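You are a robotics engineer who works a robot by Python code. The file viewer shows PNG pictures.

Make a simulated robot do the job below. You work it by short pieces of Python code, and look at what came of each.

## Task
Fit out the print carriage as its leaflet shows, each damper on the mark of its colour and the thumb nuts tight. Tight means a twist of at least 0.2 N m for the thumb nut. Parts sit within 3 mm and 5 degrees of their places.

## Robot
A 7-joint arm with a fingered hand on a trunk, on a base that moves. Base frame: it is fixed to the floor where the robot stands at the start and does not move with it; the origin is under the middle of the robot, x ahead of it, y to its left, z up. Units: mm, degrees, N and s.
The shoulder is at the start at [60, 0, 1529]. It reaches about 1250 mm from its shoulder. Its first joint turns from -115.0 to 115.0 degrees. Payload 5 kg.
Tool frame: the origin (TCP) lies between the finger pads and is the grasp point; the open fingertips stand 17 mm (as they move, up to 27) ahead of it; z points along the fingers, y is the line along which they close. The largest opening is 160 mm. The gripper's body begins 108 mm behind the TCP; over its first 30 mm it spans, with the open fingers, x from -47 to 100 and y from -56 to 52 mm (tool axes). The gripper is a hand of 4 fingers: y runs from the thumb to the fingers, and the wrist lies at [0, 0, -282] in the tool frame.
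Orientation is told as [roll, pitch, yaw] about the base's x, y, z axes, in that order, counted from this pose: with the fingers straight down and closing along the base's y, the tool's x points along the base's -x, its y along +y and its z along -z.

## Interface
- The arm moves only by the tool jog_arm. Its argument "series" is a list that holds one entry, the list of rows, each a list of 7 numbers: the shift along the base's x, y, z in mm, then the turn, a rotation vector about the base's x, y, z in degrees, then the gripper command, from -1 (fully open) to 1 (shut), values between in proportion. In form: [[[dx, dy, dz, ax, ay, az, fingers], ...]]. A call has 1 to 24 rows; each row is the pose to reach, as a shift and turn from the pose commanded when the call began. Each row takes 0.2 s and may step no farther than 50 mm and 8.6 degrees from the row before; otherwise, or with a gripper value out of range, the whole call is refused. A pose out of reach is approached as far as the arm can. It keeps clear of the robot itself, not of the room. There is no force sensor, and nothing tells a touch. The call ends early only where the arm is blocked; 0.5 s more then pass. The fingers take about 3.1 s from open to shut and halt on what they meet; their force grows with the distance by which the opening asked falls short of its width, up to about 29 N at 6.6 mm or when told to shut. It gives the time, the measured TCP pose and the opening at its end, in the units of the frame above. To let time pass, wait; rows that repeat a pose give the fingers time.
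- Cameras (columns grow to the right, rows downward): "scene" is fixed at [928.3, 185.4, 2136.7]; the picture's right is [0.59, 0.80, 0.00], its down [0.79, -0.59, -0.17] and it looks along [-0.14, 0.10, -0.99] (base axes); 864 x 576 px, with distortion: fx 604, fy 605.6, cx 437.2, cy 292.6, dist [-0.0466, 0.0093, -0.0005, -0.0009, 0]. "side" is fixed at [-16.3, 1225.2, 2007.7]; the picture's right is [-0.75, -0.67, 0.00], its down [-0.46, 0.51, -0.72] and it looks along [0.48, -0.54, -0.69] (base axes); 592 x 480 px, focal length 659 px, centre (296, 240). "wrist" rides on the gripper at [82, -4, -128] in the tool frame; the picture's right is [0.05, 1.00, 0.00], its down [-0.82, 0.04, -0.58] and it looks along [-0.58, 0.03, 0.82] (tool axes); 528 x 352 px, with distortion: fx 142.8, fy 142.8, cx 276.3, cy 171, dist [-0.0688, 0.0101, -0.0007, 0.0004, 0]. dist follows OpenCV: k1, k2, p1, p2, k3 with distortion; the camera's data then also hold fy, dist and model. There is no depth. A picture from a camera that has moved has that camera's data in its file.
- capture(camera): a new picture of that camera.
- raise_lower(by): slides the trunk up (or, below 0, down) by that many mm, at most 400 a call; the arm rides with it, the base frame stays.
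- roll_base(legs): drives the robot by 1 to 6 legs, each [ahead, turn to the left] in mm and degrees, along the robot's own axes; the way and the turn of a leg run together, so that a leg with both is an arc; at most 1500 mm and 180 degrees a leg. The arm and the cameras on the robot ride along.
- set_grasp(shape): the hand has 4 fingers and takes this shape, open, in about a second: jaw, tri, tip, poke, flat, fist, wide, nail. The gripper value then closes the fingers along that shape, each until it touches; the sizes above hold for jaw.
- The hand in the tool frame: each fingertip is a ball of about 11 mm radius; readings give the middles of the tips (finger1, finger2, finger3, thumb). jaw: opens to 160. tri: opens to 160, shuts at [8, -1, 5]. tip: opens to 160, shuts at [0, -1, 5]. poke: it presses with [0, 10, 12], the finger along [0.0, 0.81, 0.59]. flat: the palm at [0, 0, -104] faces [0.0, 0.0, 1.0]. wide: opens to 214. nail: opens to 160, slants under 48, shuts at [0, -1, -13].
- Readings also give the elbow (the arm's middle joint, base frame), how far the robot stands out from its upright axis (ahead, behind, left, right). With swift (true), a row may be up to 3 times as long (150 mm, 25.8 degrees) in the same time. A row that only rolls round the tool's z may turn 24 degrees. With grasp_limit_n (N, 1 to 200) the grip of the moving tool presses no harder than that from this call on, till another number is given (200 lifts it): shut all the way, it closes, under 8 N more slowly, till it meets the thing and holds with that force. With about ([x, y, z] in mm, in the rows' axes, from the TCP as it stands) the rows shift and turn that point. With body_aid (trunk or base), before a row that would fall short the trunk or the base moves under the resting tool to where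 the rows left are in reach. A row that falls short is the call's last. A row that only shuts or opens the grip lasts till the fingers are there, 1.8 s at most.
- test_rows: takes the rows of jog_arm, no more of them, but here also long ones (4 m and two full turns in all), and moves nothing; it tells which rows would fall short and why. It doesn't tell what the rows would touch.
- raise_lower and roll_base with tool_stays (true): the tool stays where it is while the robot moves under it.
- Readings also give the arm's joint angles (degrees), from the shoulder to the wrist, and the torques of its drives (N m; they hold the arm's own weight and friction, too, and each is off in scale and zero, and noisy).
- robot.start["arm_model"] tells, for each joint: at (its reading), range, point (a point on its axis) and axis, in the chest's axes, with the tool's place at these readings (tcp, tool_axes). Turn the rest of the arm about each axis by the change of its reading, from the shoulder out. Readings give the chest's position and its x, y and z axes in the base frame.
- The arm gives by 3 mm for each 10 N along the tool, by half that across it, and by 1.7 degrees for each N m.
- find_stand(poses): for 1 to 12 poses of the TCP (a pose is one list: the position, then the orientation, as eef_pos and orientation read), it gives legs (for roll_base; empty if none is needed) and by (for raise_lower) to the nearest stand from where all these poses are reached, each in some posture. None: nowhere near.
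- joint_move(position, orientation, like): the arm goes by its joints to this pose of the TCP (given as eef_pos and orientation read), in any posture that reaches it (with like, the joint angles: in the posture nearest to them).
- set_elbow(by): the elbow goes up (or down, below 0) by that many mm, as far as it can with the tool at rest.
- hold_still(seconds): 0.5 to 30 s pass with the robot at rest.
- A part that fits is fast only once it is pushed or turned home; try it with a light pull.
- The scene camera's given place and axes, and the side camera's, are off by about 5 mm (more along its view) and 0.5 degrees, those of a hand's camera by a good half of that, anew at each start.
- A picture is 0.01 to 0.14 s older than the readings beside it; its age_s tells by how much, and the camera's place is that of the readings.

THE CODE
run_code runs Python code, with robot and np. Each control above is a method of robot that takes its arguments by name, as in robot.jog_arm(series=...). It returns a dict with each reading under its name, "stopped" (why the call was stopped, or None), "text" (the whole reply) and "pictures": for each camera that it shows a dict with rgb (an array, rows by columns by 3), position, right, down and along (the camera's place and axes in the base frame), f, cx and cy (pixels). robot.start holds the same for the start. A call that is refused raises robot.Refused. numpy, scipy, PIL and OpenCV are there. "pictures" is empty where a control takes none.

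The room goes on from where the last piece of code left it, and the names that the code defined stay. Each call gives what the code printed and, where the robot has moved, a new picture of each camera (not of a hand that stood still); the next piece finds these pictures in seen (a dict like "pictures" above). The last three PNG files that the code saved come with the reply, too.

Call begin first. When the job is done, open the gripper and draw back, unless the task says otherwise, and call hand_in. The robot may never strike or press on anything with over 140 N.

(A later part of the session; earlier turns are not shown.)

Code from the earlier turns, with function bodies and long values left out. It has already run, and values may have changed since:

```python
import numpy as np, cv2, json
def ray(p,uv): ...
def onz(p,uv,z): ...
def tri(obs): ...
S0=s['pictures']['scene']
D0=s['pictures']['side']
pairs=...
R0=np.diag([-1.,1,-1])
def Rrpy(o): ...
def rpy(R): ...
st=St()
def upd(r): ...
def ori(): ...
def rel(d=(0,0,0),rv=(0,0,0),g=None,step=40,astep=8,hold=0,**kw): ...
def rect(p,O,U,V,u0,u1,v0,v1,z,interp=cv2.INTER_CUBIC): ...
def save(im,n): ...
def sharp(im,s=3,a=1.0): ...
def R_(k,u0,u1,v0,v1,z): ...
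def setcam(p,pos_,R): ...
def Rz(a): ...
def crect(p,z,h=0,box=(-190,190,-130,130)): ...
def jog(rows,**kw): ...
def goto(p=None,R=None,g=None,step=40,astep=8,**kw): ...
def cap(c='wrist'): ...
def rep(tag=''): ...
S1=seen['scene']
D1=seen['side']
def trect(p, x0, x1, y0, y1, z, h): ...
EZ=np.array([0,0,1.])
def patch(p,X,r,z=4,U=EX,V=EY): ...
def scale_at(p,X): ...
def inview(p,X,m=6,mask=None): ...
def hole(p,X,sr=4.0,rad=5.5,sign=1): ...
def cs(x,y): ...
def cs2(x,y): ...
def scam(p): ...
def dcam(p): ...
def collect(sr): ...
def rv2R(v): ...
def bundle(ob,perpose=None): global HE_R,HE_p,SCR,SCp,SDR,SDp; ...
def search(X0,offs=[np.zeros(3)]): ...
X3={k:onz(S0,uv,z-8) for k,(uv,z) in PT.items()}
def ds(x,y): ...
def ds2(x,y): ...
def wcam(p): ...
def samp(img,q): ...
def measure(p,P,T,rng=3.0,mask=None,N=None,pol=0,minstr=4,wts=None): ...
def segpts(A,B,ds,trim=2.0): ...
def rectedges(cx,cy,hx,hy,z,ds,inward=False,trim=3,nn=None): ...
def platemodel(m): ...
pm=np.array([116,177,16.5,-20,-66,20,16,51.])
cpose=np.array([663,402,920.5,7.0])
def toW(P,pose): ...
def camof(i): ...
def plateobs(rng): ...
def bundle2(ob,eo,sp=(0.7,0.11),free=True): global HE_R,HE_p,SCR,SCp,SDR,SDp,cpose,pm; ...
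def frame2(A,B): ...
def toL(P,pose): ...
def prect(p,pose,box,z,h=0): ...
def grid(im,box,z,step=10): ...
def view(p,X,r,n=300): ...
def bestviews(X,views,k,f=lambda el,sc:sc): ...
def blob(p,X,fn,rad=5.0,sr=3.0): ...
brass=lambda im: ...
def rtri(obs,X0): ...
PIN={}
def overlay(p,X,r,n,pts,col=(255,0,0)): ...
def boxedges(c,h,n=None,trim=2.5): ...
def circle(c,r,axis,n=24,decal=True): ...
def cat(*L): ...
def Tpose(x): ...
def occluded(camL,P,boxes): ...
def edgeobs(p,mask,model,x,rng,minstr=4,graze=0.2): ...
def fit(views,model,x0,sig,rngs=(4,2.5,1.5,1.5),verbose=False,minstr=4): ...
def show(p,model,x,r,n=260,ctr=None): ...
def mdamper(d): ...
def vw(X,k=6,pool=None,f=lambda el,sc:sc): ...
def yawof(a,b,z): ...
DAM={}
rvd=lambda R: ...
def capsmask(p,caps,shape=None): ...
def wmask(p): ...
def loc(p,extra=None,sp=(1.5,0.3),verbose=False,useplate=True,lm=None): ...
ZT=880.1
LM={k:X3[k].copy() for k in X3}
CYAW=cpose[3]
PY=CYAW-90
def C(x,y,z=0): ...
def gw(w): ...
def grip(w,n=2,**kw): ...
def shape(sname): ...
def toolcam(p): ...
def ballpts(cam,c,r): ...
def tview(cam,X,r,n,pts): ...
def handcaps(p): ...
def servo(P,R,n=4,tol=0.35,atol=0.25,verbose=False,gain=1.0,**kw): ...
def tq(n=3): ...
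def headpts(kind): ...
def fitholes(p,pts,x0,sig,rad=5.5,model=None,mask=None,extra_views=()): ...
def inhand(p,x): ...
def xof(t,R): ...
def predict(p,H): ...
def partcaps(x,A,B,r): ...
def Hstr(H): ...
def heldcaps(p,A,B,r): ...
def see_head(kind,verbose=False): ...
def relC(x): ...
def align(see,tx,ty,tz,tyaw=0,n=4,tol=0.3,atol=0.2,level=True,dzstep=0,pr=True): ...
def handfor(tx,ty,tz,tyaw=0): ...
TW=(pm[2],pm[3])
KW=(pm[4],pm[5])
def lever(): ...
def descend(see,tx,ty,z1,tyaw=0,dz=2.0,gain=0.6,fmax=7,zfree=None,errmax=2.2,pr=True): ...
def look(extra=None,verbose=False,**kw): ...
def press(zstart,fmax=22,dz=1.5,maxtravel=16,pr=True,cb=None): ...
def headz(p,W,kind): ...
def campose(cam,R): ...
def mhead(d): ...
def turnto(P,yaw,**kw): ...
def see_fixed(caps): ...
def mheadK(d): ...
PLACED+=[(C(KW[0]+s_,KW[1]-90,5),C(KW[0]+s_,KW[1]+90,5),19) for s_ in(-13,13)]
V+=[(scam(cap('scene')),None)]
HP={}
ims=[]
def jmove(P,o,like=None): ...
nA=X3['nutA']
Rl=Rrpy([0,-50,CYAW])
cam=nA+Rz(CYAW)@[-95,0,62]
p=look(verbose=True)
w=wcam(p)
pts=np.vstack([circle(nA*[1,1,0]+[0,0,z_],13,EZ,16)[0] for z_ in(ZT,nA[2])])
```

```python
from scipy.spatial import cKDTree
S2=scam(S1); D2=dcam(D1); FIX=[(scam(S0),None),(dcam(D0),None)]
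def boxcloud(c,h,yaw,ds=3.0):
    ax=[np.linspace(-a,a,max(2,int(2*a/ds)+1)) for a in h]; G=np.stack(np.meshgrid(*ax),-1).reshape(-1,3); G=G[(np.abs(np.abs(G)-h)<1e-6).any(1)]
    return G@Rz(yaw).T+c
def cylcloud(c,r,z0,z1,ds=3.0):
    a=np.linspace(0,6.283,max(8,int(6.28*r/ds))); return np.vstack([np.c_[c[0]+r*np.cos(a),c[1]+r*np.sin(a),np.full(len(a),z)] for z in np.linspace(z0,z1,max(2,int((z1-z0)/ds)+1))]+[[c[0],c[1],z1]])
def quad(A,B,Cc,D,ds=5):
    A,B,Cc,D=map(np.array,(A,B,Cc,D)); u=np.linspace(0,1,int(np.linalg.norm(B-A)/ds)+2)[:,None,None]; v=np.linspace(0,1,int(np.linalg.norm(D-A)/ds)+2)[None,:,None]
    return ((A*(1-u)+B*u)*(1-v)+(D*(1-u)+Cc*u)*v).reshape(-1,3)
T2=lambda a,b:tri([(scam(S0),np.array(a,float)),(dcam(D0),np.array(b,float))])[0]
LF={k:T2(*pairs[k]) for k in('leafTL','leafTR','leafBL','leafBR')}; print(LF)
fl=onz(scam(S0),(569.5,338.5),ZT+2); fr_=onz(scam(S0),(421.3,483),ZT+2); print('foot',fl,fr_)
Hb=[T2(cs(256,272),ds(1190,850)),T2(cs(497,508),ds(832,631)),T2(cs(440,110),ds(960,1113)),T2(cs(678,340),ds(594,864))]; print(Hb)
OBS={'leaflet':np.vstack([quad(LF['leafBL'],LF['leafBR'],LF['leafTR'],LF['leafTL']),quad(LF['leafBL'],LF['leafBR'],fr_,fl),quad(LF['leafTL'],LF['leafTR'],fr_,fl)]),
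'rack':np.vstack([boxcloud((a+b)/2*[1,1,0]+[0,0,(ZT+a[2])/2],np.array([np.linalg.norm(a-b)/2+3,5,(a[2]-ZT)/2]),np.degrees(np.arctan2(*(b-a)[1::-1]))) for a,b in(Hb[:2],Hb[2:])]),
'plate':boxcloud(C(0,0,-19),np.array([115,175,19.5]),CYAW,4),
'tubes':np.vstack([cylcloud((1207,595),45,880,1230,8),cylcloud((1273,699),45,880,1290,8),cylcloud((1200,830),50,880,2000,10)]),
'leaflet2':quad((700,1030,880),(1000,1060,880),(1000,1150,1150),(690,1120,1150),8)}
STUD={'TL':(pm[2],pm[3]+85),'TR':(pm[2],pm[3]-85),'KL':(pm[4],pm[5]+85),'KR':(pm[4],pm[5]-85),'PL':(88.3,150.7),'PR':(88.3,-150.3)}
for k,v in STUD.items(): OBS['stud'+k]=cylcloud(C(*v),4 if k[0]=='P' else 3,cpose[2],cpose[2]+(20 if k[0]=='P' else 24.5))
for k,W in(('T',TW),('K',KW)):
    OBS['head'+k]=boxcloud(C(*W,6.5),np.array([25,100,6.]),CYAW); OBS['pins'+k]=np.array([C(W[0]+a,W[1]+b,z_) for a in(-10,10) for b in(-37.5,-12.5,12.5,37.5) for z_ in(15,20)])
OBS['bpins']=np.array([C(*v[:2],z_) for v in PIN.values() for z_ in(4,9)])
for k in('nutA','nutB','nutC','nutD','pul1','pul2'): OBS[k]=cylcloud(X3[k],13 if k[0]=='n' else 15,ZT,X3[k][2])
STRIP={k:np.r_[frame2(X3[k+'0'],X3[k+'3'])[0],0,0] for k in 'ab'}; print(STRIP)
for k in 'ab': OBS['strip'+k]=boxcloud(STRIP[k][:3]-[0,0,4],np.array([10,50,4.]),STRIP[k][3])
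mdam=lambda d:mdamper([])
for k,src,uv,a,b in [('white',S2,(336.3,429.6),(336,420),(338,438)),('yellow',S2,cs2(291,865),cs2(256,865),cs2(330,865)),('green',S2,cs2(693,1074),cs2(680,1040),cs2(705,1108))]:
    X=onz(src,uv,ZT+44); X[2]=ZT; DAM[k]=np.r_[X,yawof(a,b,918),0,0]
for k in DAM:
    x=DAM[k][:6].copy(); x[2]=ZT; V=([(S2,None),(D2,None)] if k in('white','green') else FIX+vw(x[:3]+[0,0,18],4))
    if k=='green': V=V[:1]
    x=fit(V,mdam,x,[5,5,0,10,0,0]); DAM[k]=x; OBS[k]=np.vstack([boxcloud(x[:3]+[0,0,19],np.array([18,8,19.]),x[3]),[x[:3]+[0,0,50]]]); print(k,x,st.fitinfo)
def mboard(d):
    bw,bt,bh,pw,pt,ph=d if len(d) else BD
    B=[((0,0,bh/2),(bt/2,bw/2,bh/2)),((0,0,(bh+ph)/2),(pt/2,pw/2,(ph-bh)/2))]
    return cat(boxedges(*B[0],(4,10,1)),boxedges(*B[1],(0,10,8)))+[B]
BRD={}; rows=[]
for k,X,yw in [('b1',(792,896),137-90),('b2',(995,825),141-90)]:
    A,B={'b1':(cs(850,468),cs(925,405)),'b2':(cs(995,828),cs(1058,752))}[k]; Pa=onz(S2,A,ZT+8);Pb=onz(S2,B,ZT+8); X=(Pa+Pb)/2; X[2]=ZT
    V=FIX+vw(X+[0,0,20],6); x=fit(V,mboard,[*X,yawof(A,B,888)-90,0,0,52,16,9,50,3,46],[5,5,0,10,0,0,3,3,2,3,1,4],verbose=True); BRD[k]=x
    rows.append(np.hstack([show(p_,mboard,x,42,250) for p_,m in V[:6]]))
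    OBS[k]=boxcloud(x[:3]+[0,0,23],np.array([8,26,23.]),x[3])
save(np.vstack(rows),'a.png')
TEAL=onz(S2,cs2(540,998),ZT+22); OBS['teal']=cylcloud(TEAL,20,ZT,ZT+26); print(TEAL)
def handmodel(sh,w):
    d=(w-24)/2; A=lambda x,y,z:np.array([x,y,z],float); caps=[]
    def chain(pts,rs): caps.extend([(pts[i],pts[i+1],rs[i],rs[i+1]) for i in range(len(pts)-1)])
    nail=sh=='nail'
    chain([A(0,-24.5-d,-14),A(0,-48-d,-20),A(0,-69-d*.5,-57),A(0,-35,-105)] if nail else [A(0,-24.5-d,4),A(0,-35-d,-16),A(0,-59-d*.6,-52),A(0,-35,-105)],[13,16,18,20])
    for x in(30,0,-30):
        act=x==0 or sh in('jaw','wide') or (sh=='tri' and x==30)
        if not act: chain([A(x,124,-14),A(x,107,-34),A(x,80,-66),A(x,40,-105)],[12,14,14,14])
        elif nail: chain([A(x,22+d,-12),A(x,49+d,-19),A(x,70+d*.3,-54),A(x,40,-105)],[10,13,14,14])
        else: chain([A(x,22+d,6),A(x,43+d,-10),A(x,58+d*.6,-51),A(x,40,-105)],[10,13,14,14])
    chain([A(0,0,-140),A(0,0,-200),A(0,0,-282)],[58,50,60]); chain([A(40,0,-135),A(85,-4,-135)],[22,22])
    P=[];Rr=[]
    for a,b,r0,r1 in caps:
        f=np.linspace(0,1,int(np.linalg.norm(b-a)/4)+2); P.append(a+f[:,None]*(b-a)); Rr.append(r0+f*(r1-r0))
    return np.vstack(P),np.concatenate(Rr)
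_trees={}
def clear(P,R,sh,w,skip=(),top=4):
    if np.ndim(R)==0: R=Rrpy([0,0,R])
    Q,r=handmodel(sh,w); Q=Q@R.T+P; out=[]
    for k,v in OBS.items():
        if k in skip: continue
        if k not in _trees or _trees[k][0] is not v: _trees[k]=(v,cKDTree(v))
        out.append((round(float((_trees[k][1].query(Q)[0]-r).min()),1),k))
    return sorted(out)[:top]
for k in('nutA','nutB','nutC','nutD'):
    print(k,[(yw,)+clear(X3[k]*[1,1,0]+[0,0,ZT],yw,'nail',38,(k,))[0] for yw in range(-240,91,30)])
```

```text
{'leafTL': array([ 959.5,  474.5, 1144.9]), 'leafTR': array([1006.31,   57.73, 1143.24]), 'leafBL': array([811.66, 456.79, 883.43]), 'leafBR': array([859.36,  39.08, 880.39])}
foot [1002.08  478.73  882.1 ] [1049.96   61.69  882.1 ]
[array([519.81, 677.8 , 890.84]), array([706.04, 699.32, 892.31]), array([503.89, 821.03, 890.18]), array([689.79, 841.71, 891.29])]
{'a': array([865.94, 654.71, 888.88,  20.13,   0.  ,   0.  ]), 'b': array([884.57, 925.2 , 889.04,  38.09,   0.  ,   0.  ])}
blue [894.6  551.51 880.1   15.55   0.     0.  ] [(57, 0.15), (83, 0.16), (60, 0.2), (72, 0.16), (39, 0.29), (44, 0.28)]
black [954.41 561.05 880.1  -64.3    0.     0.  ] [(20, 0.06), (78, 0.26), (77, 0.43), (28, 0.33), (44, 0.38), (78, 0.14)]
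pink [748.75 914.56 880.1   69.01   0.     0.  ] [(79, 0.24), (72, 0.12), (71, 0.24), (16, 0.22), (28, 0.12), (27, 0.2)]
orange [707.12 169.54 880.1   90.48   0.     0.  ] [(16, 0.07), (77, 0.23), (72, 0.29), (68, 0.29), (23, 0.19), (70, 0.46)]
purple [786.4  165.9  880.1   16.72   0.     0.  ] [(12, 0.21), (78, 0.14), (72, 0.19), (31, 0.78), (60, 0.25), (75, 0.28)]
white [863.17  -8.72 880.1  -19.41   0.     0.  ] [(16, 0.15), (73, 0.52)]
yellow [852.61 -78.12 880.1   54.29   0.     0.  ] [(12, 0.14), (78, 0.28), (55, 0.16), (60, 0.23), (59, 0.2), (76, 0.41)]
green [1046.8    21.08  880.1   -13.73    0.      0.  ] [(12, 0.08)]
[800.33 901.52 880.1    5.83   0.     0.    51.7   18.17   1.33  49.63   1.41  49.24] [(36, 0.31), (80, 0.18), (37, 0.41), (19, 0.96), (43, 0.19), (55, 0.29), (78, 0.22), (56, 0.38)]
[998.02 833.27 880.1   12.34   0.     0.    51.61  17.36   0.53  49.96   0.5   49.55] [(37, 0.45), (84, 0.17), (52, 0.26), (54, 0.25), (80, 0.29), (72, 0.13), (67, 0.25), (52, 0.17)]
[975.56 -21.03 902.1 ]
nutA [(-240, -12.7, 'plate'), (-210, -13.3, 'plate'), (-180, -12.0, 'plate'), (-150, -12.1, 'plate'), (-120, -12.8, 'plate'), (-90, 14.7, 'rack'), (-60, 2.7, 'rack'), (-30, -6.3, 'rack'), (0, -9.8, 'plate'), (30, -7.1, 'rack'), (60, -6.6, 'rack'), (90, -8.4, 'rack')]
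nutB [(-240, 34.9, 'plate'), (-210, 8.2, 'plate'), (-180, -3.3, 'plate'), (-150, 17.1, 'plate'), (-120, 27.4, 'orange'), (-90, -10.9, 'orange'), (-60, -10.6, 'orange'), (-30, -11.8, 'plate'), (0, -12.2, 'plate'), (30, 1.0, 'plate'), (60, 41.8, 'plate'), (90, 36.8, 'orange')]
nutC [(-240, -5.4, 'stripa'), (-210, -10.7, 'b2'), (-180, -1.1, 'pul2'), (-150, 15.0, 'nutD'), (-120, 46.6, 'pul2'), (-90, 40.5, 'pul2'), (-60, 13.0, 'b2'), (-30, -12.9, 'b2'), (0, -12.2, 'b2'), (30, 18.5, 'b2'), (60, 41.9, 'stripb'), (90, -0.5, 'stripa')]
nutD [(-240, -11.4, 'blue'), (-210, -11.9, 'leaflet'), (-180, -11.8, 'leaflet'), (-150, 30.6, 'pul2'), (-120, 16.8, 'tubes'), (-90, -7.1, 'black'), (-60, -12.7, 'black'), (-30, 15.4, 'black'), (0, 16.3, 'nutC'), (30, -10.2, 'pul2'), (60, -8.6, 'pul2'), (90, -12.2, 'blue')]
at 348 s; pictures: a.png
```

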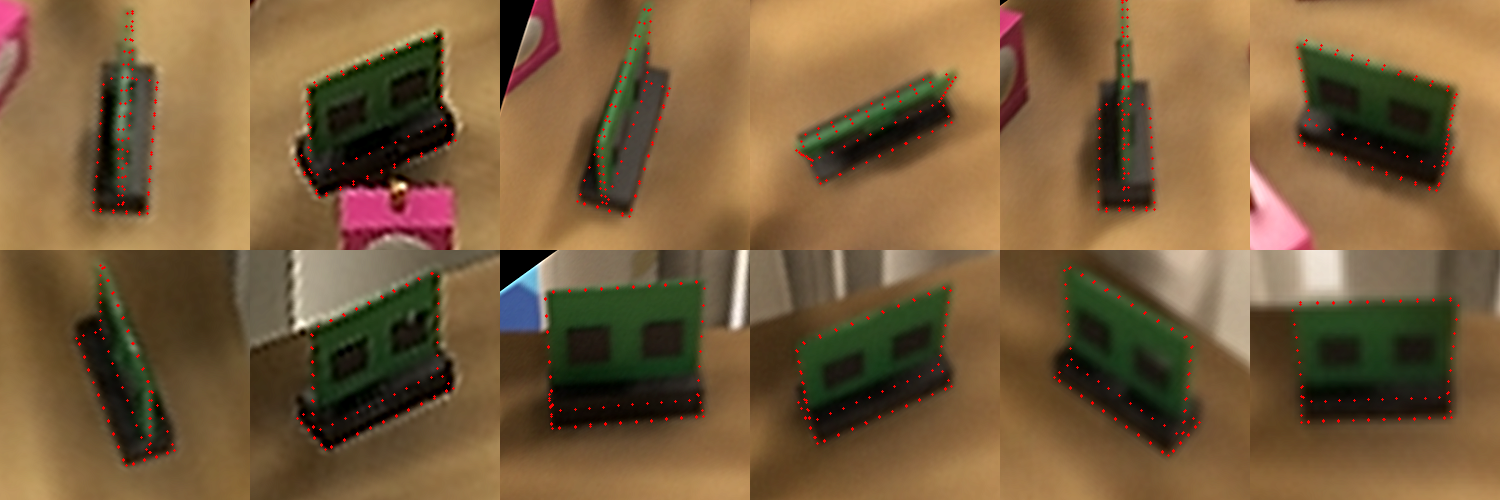

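```python
def mcyl(r,h,n=24):
    a=circle((0,0,0),r,EZ,n,False); b=circle((0,0,-h),r,-EZ,n,False); return cat(a,b)
mnut=lambda d:mcyl(13,10)
def holepos(p,X,z=None,sr=4):
    w=wcam(p); uv,pk=hole(w,np.array(X,float),sr); uv2,pk=hole(w,onz(w,uv,X[2]),2.5); return onz(w,uv2,X[2] if z is None else z)
def hover_over(getX,X,h,yaw,n=3,tol=0.5,off=(0,0)):
    "servo the TCP over a thing seen by getX(p,X) at world height h"
    R=Rrpy([0,0,yaw])
    for i in range(n+1):
        p=look(); X=getX(p,X); e=np.r_[X[:2]+(R@np.r_[off,0])[:2],h]-p['vp']
        if (np.abs(e[:2]).max()<tol and abs(e[2])<1.2) or i==n: break
        assert np.linalg.norm(e)<15,e
        rel(e*(0.8 if np.linalg.norm(e)<2 else 1))
    print('hover',X,'left',e,'sd',p['locsd'][:3]); return X
def touchdown(z1,dz=1.0,fmax=4):
    j0=None;tr=[]
    while st.cp[2]>z1+0.01:
        rel((0,0,-min(dz,st.cp[2]-z1))); p=look(); j=(st.r['joint torques'][1]+p['r']['joint torques'][1])/2
        if j0 is None: j0=j
        F=(j-j0)/lever(); tr.append((round(float(st.cp[2]-ZT),1),round(float(p['vp'][2]-ZT),1),round(float(F),1)))
        if F>fmax: break
    print(tr)
shape('nail'); grip(38,3)
X=X3['nutA'].copy(); yw=-86
turnto(X*[1,1,0]+[0,0,ZT+90],yw); goto(X*[1,1,0]+[0,0,ZT+24],step=20)
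X=hover_over(holepos,X,ZT+22,yw)
rel((0,0,-15),step=8); X=hover_over(holepos,X,ZT+6,yw,n=1)
touchdown(ZT-3.5); print(st.r['fingertips'])
```

```text
hover [655.45 652.65 893.57] left [-0.32  0.34  0.05] sd [0.11 0.25 0.37]
hover [655.45 652.67 893.57] left [0.01 0.18 0.2 ] sd [0.13 0.48 0.71]
[(5.9, 4.5, 0.0), (4.9, 3.3, -0.5), (3.9, 2.3, 0.9), (2.9, 1.0, 0.3), (1.9, 0.9, 1.6), (0.9, -0.6, -0.0), (-0.1, -0.8, 1.2), (-1.1, -1.8, 1.6), (-2.1, -2.3, 1.9), (-3.1, -2.5, 3.5), (-3.5, -2.7, 4.5)]
[[30.3, 121.8, -13.1], [0.2, 28.7, -12.3], [-30.1, 123.7, -15.1], [1.1, -32.3, -13.7]]
at 364 s; pictures: scene, wrist, side
```

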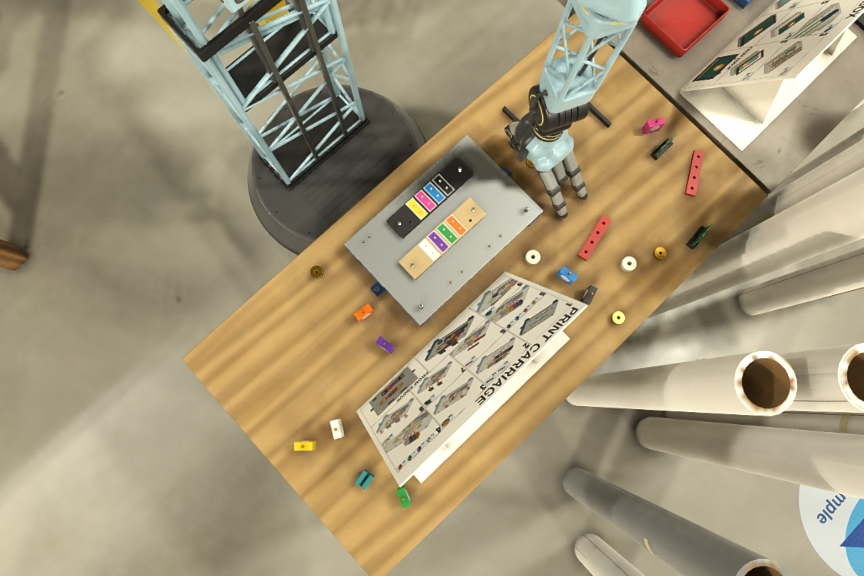

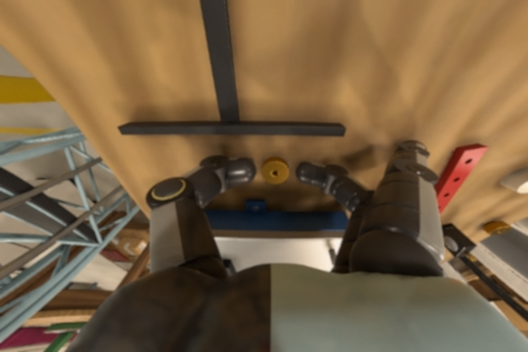

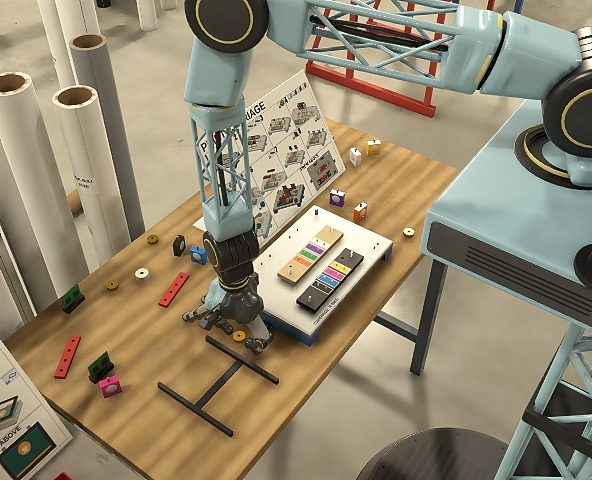

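```python
rel((0,0,1.0)); p0=look(); X=holepos(p0,X); LM.pop('nutA')
t0_=p0['vR'].T@(X-p0['vp']); print('before',t0_)
r=grip(0,3,grasp_limit_n=6); print(r['gripper_width'],r['fingertips'])
def fitround(p,t_guess,model,zsig=0.3,tiltsig=3,rad=5.5):
    "pose of a held round part in the tool frame (origin: top centre)"
    q=dict(p); q['vp']=np.zeros(3); q['vR']=R0
    x=fitholes(q,np.zeros((1,3)),np.r_[R0@t_guess,0,0,0],[2,2,zsig,0,tiltsig,tiltsig],rad=rad,model=model)
    return x,q
p1=look(); x,q=fitround(p1,t0_,mnut); print('closed',R0@x[:3],x[4:],st.fitinfo); ims=[show(wcam(q),mnut,x,30,400)]
rel((0,0,24),step=8); r=grip(0,1,grasp_limit_n=12)
p2=look(); x,q=fitround(p2,R0@x[:3],mnut); print('lifted',R0@x[:3],x[4:],st.fitinfo,st.fitsd,r['gripper_width'],r['fingertips']); ims.append(show(wcam(q),mnut,x,30,400))
st.H=inhand(q,x); d=dcam(cap('side')); ims.append(show(d,mnut,predict(p2,st.H),30,400))
save(np.hstack(ims),'a.png')
```

```text
before [  0.27  -0.81 -15.57]
23.2 [[29.8, 122.0, -12.3], [0.1, 20.7, -12.1], [-30.1, 123.7, -15.1], [-0.5, -24.7, -13.8]]
closed [ -0.16  -0.57 -15.57] [-0.13 -4.31] (1, np.float64(0.01), 21, np.float64(0.2))
lifted [ -0.31  -0.78 -15.58] [-1.61 -4.18] (1, np.float64(0.02), 22, np.float64(0.19)) [0.23 0.09 0.29 0.   2.16 1.51] 18.8 [[30.4, 98.5, 2.9], [-0.3, 19.3, -11.7], [-30.4, 94.2, 4.4], [-0.2, -24.5, -13.6]]
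at 368 s; pictures: scene, wrist, side, a.png
```

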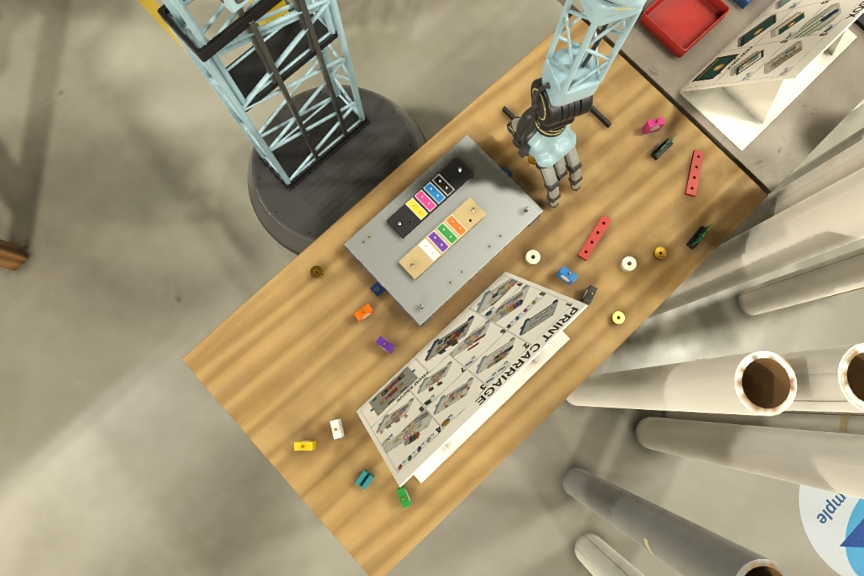

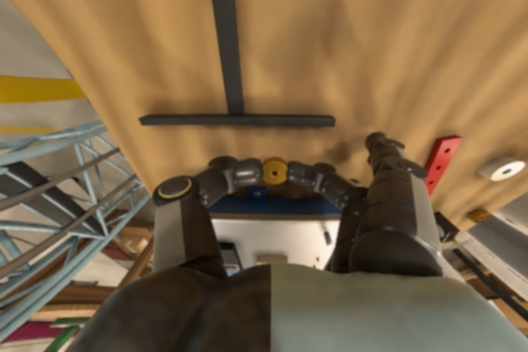

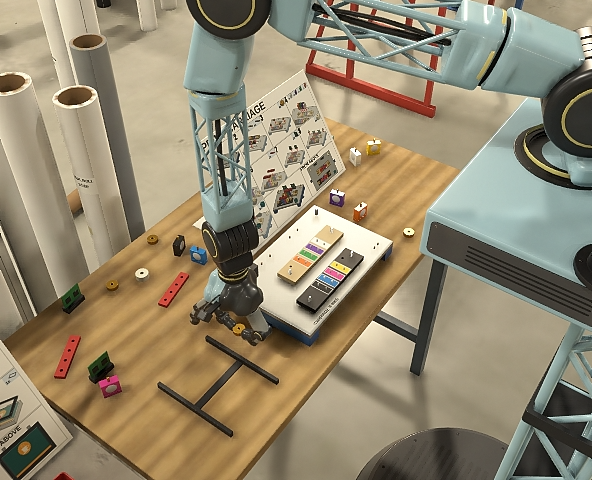

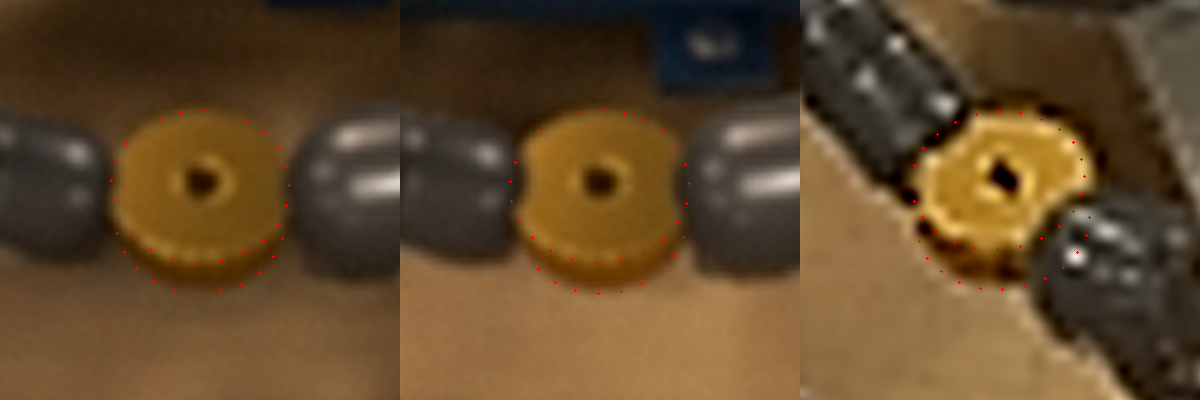

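```python
st.H=(st.H[0],R0.copy())
rel((0,0,60),step=12); print(st.r['gripper_width'],st.r['fingertips'])
for f in(12,6,8,16,8):
    r=grip(0,2,grasp_limit_n=f); print(f,r['gripper_width'],r['fingertips'])
    r=upd(robot.hold_still(seconds=1.0)); print('   ',r['gripper_width'],r['fingertips'])
p2=look(); x,q=fitround(p2,st.H[0],mnut); print(R0@x[:3],x[4:],st.fitinfo)
```

```text
18.6 [[29.8, 94.9, 3.9], [-0.3, 19.3, -11.7], [-30.4, 94.2, 4.4], [-0.2, -24.5, -13.6]]
12 18.6 [[29.8, 94.9, 3.9], [-0.3, 19.3, -11.7], [-30.4, 94.2, 4.4], [-0.2, -24.5, -13.6]]
    18.7 [[29.8, 94.9, 3.9], [-0.3, 19.3, -11.7], [-30.4, 94.2, 4.4], [-0.2, -24.5, -13.6]]
6 19.0 [[29.9, 93.7, 5.5], [-0.3, 19.3, -11.7], [-30.4, 94.2, 4.4], [-0.2, -24.5, -13.6]]
    19.2 [[29.9, 93.7, 5.5], [-0.3, 19.3, -11.7], [-30.4, 94.2, 4.4], [-0.3, -24.9, -14.0]]
8 19.1 [[29.9, 93.7, 5.5], [-0.3, 19.3, -11.7], [-30.4, 94.2, 4.4], [-0.3, -24.9, -14.0]]
    19.1 [[29.9, 93.7, 5.5], [-0.3, 19.3, -11.7], [-30.4, 94.2, 4.4], [-0.3, -24.9, -14.0]]
16 18.6 [[30.6, 94.4, 3.8], [0.2, 18.6, -11.9], [-30.4, 94.2, 4.4], [-0.5, -24.0, -13.8]]
    18.6 [[30.0, 93.9, 3.6], [0.2, 18.6, -11.9], [-30.3, 93.8, 2.7], [-0.5, -24.0, -13.8]]
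8 18.2 [[30.0, 93.9, 3.6], [0.2, 19.7, -11.8], [-29.6, 94.5, 5.3], [-0.4, -23.5, -12.9]]
    18.3 [[30.0, 93.9, 3.6], [0.2, 19.7, -11.8], [-29.6, 94.5, 5.3], [0.8, -25.1, -14.2]]
[  0.02  -1.27 -15.56] [-0.13 -2.65] (1, np.float64(0.02), 21, np.float64(0.35))
at 377 s; pictures: scene, wrist, side
```

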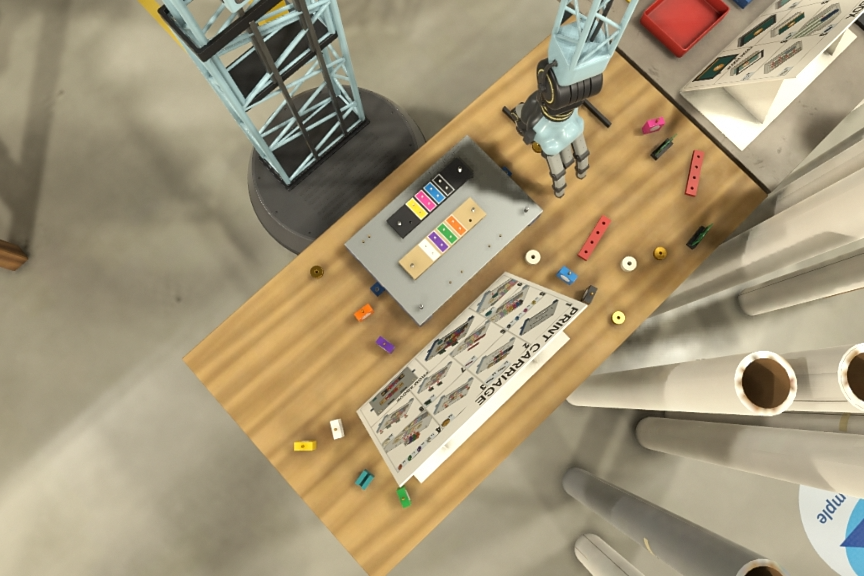

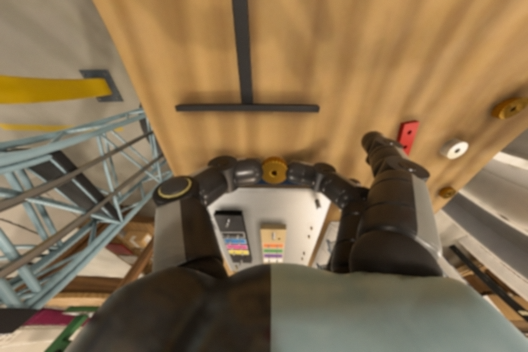

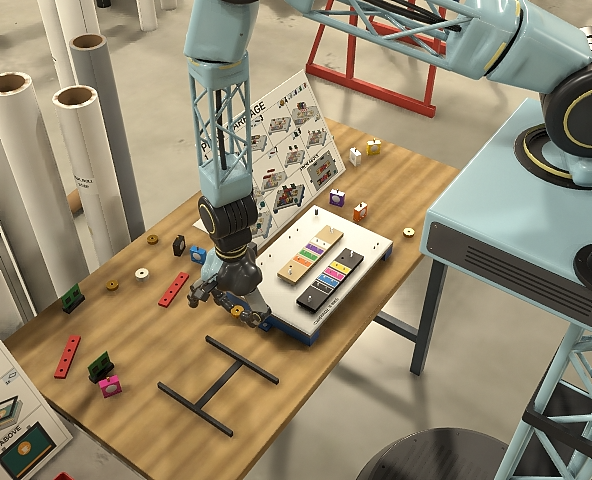

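```python
OBS.pop('nutA')
NUTCAPS=[((0,0,-4),(0,0,-9),17)]
def refit_round(model,rad=5.5):
    p=look(); x,q=fitround(p,st.H[0],model,zsig=0.05,rad=rad); st.H=(R0@x[:3],R0.copy()); print('in hand',st.H[0],x[4:],st.fitinfo,p['r']['gripper_width'])
def descend_round(tx,ty,z1,caps,**kw):
    f=see_fixed(caps); return descend(f,tx,ty,z1,tyaw=(rpy(st.cR)[2]-CYAW),**kw)
def overround(tx,ty,tz,yaw): return C(tx,ty,tz)-Rrpy([0,0,yaw])@st.H[0]
r=grip(0,1,grasp_limit_n=12)
turnto(overround(*STUD['KL'],85,70),70); rep(); refit_round(mnut)
goto(overround(*STUD['KL'],50,70),step=12); see_fixed(NUTCAPS)(True)
ok=descend_round(*STUD['KL'],33,NUTCAPS,dz=1.5,fmax=4,zfree=38)
x,q=fitround(st.p,st.H[0],mnut); print(R0@x[:3],x[4:],st.fitinfo)
save(np.hstack([show(wcam(q),mnut,x,35,450),show(dcam(cap('side')),mnut,predict(st.p,st.H),35,450)]),'a.png')
```

```text
t 382.9 cmd [587.33 502.67 988.15] [ 0.  0. 70.] err [-1.73 -0.37 -0.55  0.22  0.03  0.  ] w 18.1 q [-21.6, 63.9, -9.1, 130.5, -31.0, -16.4, -106.1]
in hand [ -0.31  -1.52 -15.58] [-1.03 -1.97] (1, np.float64(0.01), 19, np.float64(0.27)) 18.1
loc [-0.67  1.99 -0.96 -0.03  0.34 -0.56] sd [0.19 0.29 0.32] edges 50 0.12 pts 4 0.04 | read [-0.53  1.27 -1.06]
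   [-65.18 105.78  47.59  63.49   0.29   0.23] F 0.0 zerr -0.9 [-0.07, -0.53, 0.26]
   [-65.33 105.65  46.34  63.55   0.28   0.17] F -0.8 zerr -0.7 [0.07, -0.47, 0.36]
   [-64.72 104.81  44.69  63.51   0.3    0.2 ] F 0.8 zerr -0.8 [0.13, -0.52, 0.18]
   [-64.8  104.58  43.39  63.53   0.3    0.12] F -1.5 zerr -0.6 [0.07, -0.58, 0.31]
   [-65.5  105.52  41.96  63.53   0.31   0.15] F -2.5 zerr -0.5 [0.02, -0.41, 0.34]
   [-65.15 105.82  40.45  64.06   0.32   0.21] F 1.0 zerr -0.5 [0.11, -0.46, 0.23]
   [-65.13 104.28  39.02  63.54   0.35   0.16] F -2.1 zerr -0.5 [0.17, -0.4, 0.37]
   [-65.09 104.85  37.84  63.54   0.34   0.2 ] F 1.1 zerr -0.1 [0.11, -0.28, 0.31]
   [-64.74 105.19  36.01  63.57   0.39   0.22] F 1.4 zerr -0.5 [0.04, -0.46, 0.29]
   [-64.76 103.93  35.49  63.83   0.74   0.36] F -2.1 zerr 0.5 [0.15, -0.28, 0.22]
   [-64.43 104.39  34.07  63.83   0.7    0.27] F 0.8 zerr 0.6 [0.17, -0.22, 0.28]
   [-65.58 105.    32.06  63.8    0.42   0.03] F -1.8 zerr -0.4 [0.1, -0.32, 0.37]
[ -0.14  -1.35 -15.66] [ 1.24 -1.16] (1, np.float64(0.05), 16, np.float64(0.3))
at 391 s; pictures: scene, wrist, side, a.png
```

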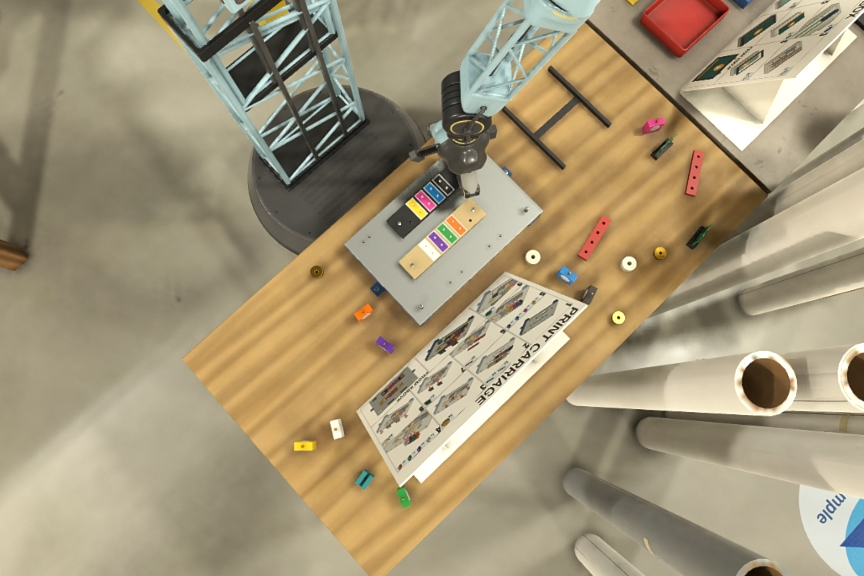

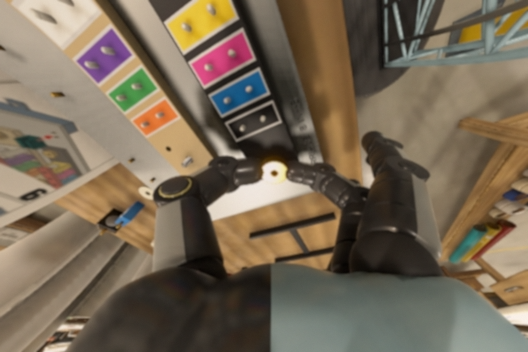

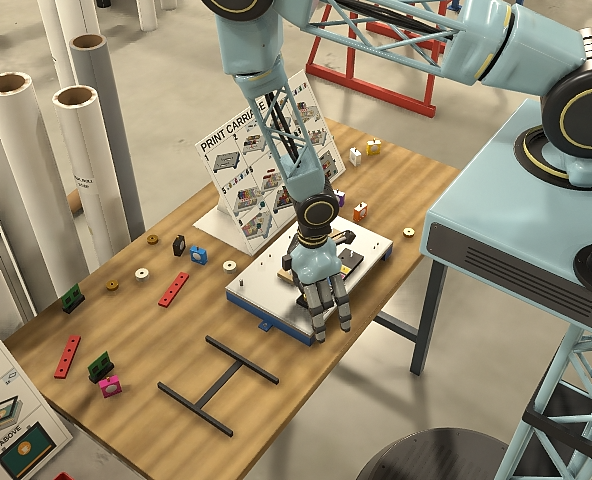

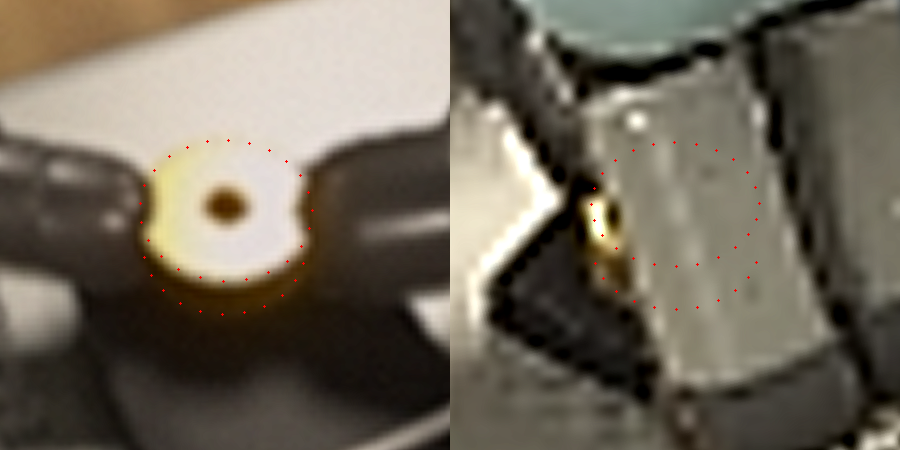

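```python
ok=descend_round(*STUD['KL'],24,NUTCAPS,dz=1.0,fmax=6,zfree=38,errmax=2.0)
x,q=fitround(st.p,st.H[0],mnut); print(R0@x[:3],x[4:],st.fitinfo,st.r['fingertips']); rep()
```

```text
[-64.56 105.02  32.21  63.82   0.57   0.13] F 0.0 zerr 0.8 [0.15, -0.07, 0.22]
   [-65.81 105.17  31.53  63.74   0.35   0.15] F 2.1 zerr 1.1 [0.16, 0.31, 0.34]
   [-65.87 105.22  31.45  63.72   0.3    0.14] F 5.4 zerr 2.0 [0.04, 0.18, 0.38]
   [-64.88 104.89  30.51  63.81   0.49  -0.07] F 6.6 zerr 2.1 [0.08, 0.44, 0.32]
contact
[ -1.71  -1.48 -15.68] [ 1.06 -3.26] (1, np.float64(0.06), 16, np.float64(0.55)) [[30.0, 93.9, 3.6], [0.2, 17.7, -12.3], [-30.0, 95.0, 4.0], [0.2, -23.9, -13.6]]
 t 392.1 cmd [585.59 501.69 931.59] [ 0.    0.   70.35] err [-1.19 -0.09  3.01  0.03  0.09 -0.15] w 18.6 q [-22.8, 70.9, -9.8, 125.9, -30.1, -19.0, -105.7]
at 392 s; pictures: scene, wrist, side
```

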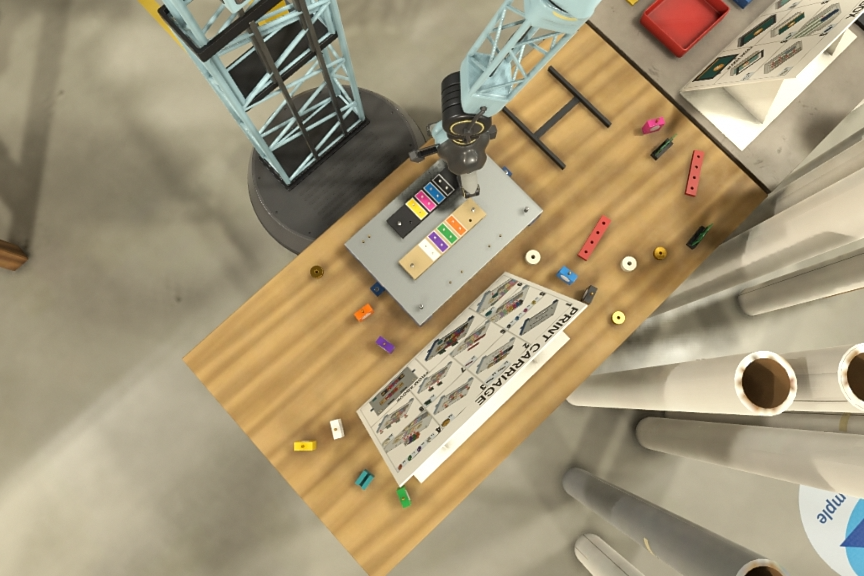

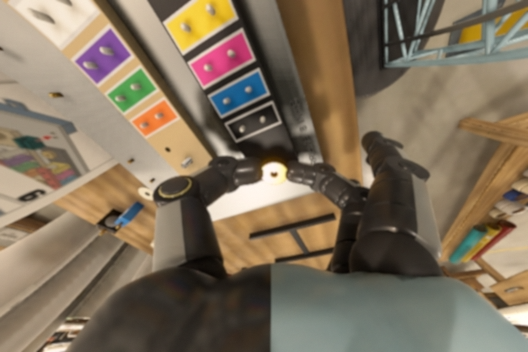

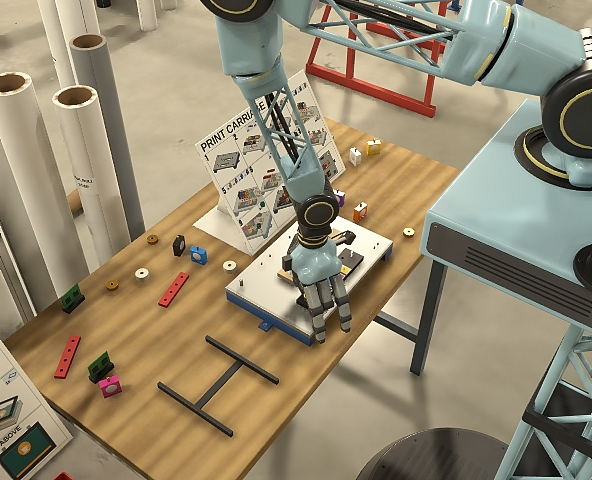

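```python
rel((0,0,1.0))
tr=[]
for i in range(5):
    rel((0,0,0),(0,0,-13),astep=13,about=list(st.cR@st.H[0])); tr.append(st.r['joint torques'][4:])
st.yaw=rpy(st.cR)[2]; print(tr); rep()
grip(40); rel((0,0,30),step=10)
def nutpos(p,S,z0=30):
    "height of the nut on stud S from the ray through its hole"
    w=wcam(p); m=wmask(p); best=None
    x=fit([(w,m)],mnut,np.r_[C(*S,z0),0,0,0],[0.25,0.25,3,0,0,0],rngs=(3,2,1.5)); return x
p=look(verbose=True); x=nutpos(p,STUD['KL'],32); print(relC(x),st.fitinfo,st.fitsd)
shape('tip'); grip(38,3); print(st.r['fingertips'])
save(np.hstack([show(wcam(p),mnut,x,35,450),show(dcam(cap('side')),mnut,x,35,450)]),'a.png')
```

```text
[[-0.08, 0.53, 0.13], [-0.06, -0.05, 0.31], [0.02, 0.52, 0.27], [-0.18, 0.29, 0.13], [0.03, 0.53, 0.28]]
 t 395.4 cmd [586.68 502.96 932.59] [-0.    0.    5.35] err [-0.58  1.24  1.01 -0.3  -0.03  0.05] w 18.5 q [-12.9, 69.8, -0.5, 125.9, -0.6, -15.7, -75.8]
loc [-0.38  0.36 -0.51 -0.11  0.09 -0.03] sd [0.3  0.27 0.29] edges 69 0.11 pts 3 0.09 | read [ 0.02 -0.66 -0.19]
[-65.36 105.16  31.2   -6.4    0.     0.  ] [(25, 0.36)] [0.25 0.21 0.74 0.   0.   0.  ]
[[30.3, 117.5, -9.3], [0.0, 29.0, 6.0], [-29.8, 117.8, -9.1], [0.3, -32.3, 3.6]]
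at 403 s; pictures: scene, wrist, side, a.png
```

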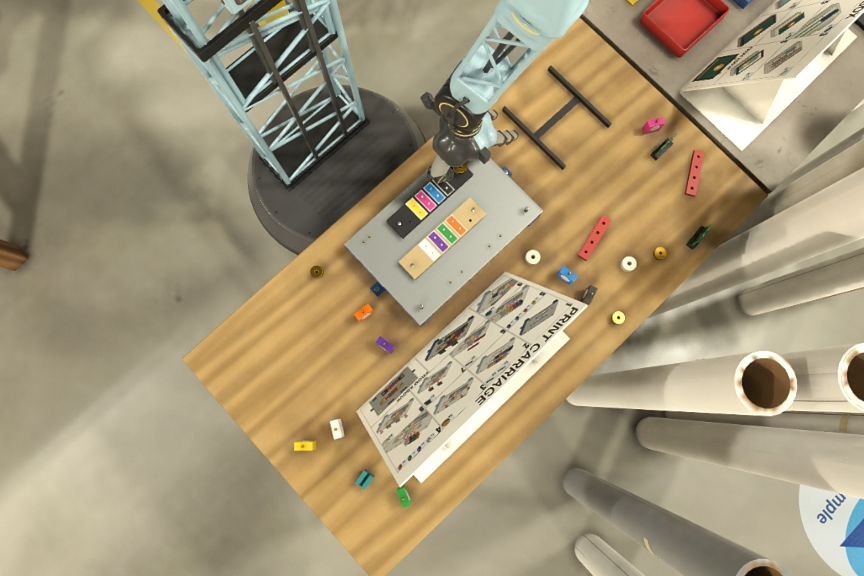

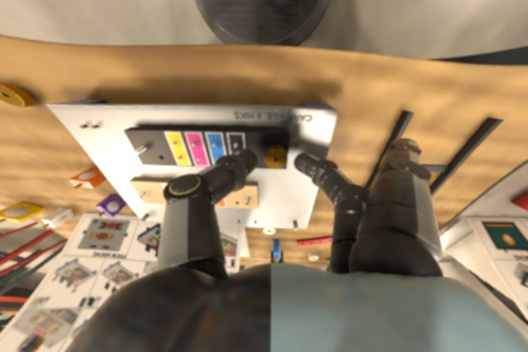

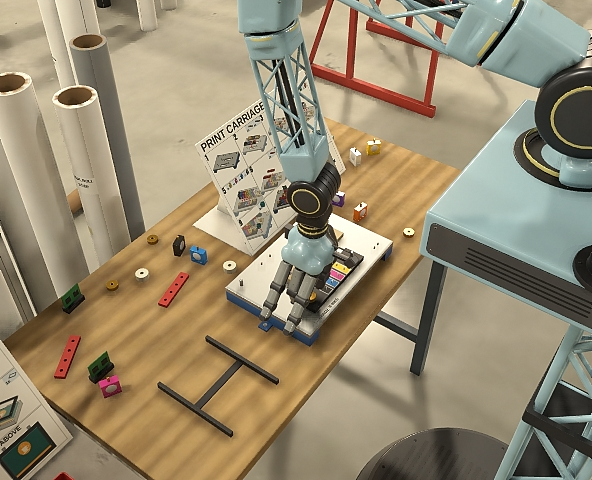

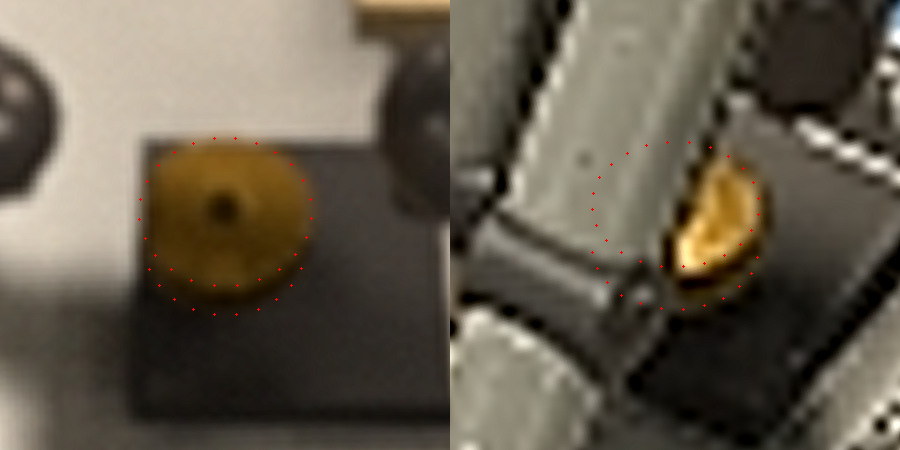

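```python
S=STUD['KL']
turnto(C(*S,60),70); goto(C(*S,40),step=10); servo(C(*S,34),70,n=2,tol=0.5,atol=0.5,gain=0.8)
r=grip(19,3,grasp_limit_n=14); print(r['gripper_width'],r['fingertips'])
r=upd(robot.hold_still(seconds=1.5)); print(r['gripper_width'],r['fingertips'],r['joint torques']); print(r['text'])
```

```text
servo 2 left [-0.2  -0.53 -0.36] [ 0.06  0.12 -0.07] sd [0.19 0.3  0.28]
25.2 [[30.9, 101.7, 1.9], [-0.4, 21.2, 4.9], [-29.8, 103.4, 1.3], [-0.1, -22.9, 2.8]]
25.2 [[30.6, 94.9, 4.9], [-0.4, 21.2, 4.9], [-29.6, 94.6, 5.3], [-0.1, -22.9, 2.8]] [-1.1, -39.49, -2.98, 0.61, 0.14, -0.61, 0.27]
t: 410.7
eef_pos: [587.7, 501.4, 952.2]
orientation: [-0.3, -0.3, 70.2]
gripper_width: 25.2
shape: tip
fingertips: [[30.6, 94.9, 4.9], [-0.4, 21.2, 4.9], [-29.6, 94.6, 5.3], [-0.1, -22.9, 2.8]]
joint angles: [-22.8, 68.6, -9.9, 127.7, -29.8, -18.8, -106.5]
joint torques: [-1.1, -39.49, -2.98, 0.61, 0.14, -0.61, 0.27]
elbow: [631.4, 602.7, 1680.4]
trunk travel left (down, up): [-895.0, 95.0]
robot x, y, heading: [147.8, 370.2, 6.3]
stands out: [589.0, 310.0, 350.0, 350.0]
chest position: [148.0, 371.4, 1539.6]
chest axes: [[0.994, 0.109, -0.0001], [-0.109, 0.994, -0.0002], [0.0001, 0.0002, 1.0]]
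at 411 s; pictures: scene, wrist, side
```

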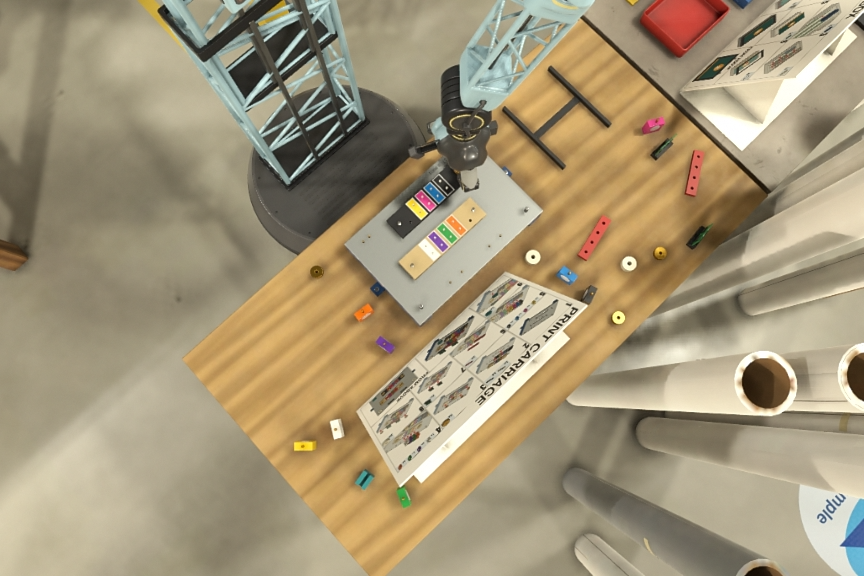

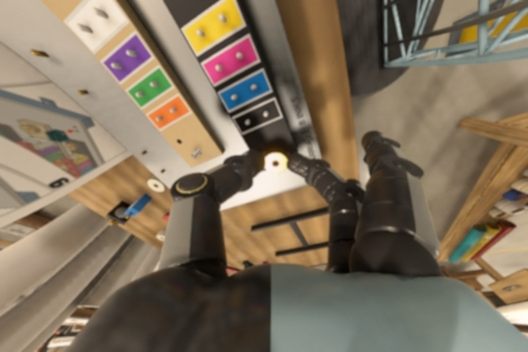

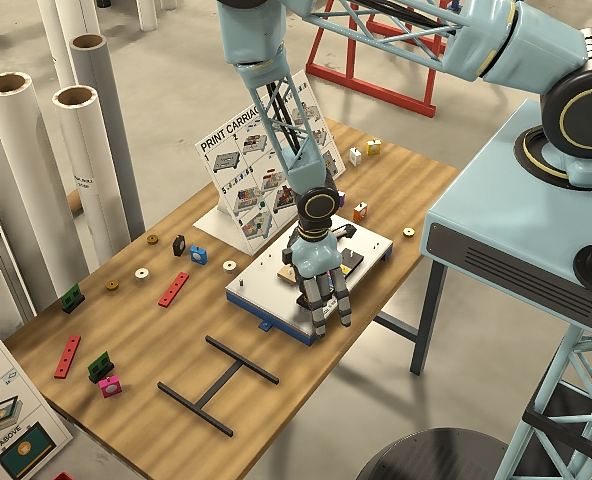

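```python
def spin(deg,dz=0,rate=16,g=None):
    n=int(np.ceil(abs(deg)/rate)); r=rel((0,0,dz),(0,0,deg),g=g,astep=abs(deg)/n+1e-6); st.yaw+=deg
    if r.get('stopped'): raise RuntimeError(r['stopped'])
    return r
def t7(n=5): return np.mean([robot.capture(camera='side')['joint torques'] for i in range(n)],0)
def nutray(p,S,z0):
    w=wcam(p); uv,pk=hole(w,C(*S,z0),4,5.0)
    if uv is None: return None
    uv,pk=hole(w,onz(w,uv,cpose[2]+z0),2,5.0); return (w,uv)
def nutz1(p,S,z0):
    o=nutray(p,S,z0); w,uv=o; d=ray(w,uv)[0]; t=(C(*S)[:2]-w['position'][:2])@d[:2]/(d[:2]@d[:2]); return (w['position']+t*d)[2]-cpose[2]
p=look(); print('z',nutz1(p,S,31),t7())
for i in range(4):
    spin(-35); p=look(); print(st.yaw,'z %.2f'%nutz1(p,S,31),p['y'],t7(3))
grip(40); p=look(); print('z %.2f'%nutz1(p,S,31)); rel((0,0,25),step=10); p=look(); print('z %.2f'%nutz1(p,S,31))
shape('jaw'); grip(40,3); turnto(C(*S,60),85); goto(C(*S,40),step=10); servo(C(*S,34),85,n=2,tol=0.5,atol=0.5,gain=0.8)
r=grip(19,3,grasp_limit_n=14); r=upd(robot.hold_still(seconds=1.5)); print(r['gripper_width'],r['fingertips'],t7(),r['joint angles'])
```

```text
Traceback (most recent call last):
  File "code47", line 13, in <module>
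    p=look(); print('z',nutz1(p,S,31),t7())
                                      ~~^^
  File "code47", line 6, in t7
    def t7(n=5): return np.mean([robot.capture(camera='side')['joint torques'] for i in range(n)],0)
                                 ~~~~~~~~~~~~~~~~~~~~~~~~~~~~^^^^^^^^^^^^^^^^^
KeyError: 'joint torques'
at 411 s; pictures: none, as the robot has not moved
```

```python
def t7(n=5): return np.mean([upd(robot.hold_still(seconds=0.5))['joint torques'] for i in range(n)],0)
p=look(); print('z',nutz1(p,S,31),t7())
for i in range(4):
    spin(-35); p=look(); print(st.yaw,'z %.2f'%nutz1(p,S,31),p['y'],t7(3))
grip(40); p=look(); print('z %.2f'%nutz1(p,S,31)); rel((0,0,25),step=10); p=look(); print('z %.2f'%nutz1(p,S,31))
shape('jaw'); grip(40,3); turnto(C(*S,60),85); goto(C(*S,40),step=10); servo(C(*S,34),85,n=2,tol=0.5,atol=0.5,gain=0.8)
r=grip(19,3,grasp_limit_n=14); r=upd(robot.hold_still(seconds=1.5)); print(r['gripper_width'],r['fingertips'],t7(),r['joint angles'])
```

```text
z 32.94953624501204 [ -1.14 -39.52  -2.71   1.24   0.15  -0.71   0.26]
35 z 30.50 [-0.06  0.69 -1.31 -0.16 -0.05 -0.07] [ -0.91 -39.88  -0.46   1.12   0.1   -0.89   0.33]
0 z 31.13 [ 0.68  0.7  -0.55 -0.12  0.43  0.08] [ -0.51 -39.32  -0.57   0.86   0.19  -1.     0.3 ]
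-35 z 29.97 [ 0.78  0.59 -2.09 -0.25 -0.09 -0.1 ] [ -0.52 -37.31   0.09   2.72   0.25  -0.32   0.34]
-70 z 32.45 [ 0.7  -0.57 -0.89  0.02 -0.04 -0.15] [ -0.61 -37.08   1.87   3.27   0.31  -0.44   0.32]
z 32.21
z 31.73
servo 2 left [-0.12 -0.04 -1.19] [-0.21  0.08  0.07] sd [0.17 0.29 0.23]
20.8 [[29.2, 17.0, 4.9], [-0.5, 22.1, 6.2], [-29.6, 15.0, 5.0], [0.0, -22.6, 3.8]] [ -1.54 -35.42  -1.66   4.19  -0.19   0.22   0.32] [-25.4, 68.7, -12.3, 127.9, -35.1, -20.1, -114.3]
at 443 s; pictures: scene, wrist, side
```

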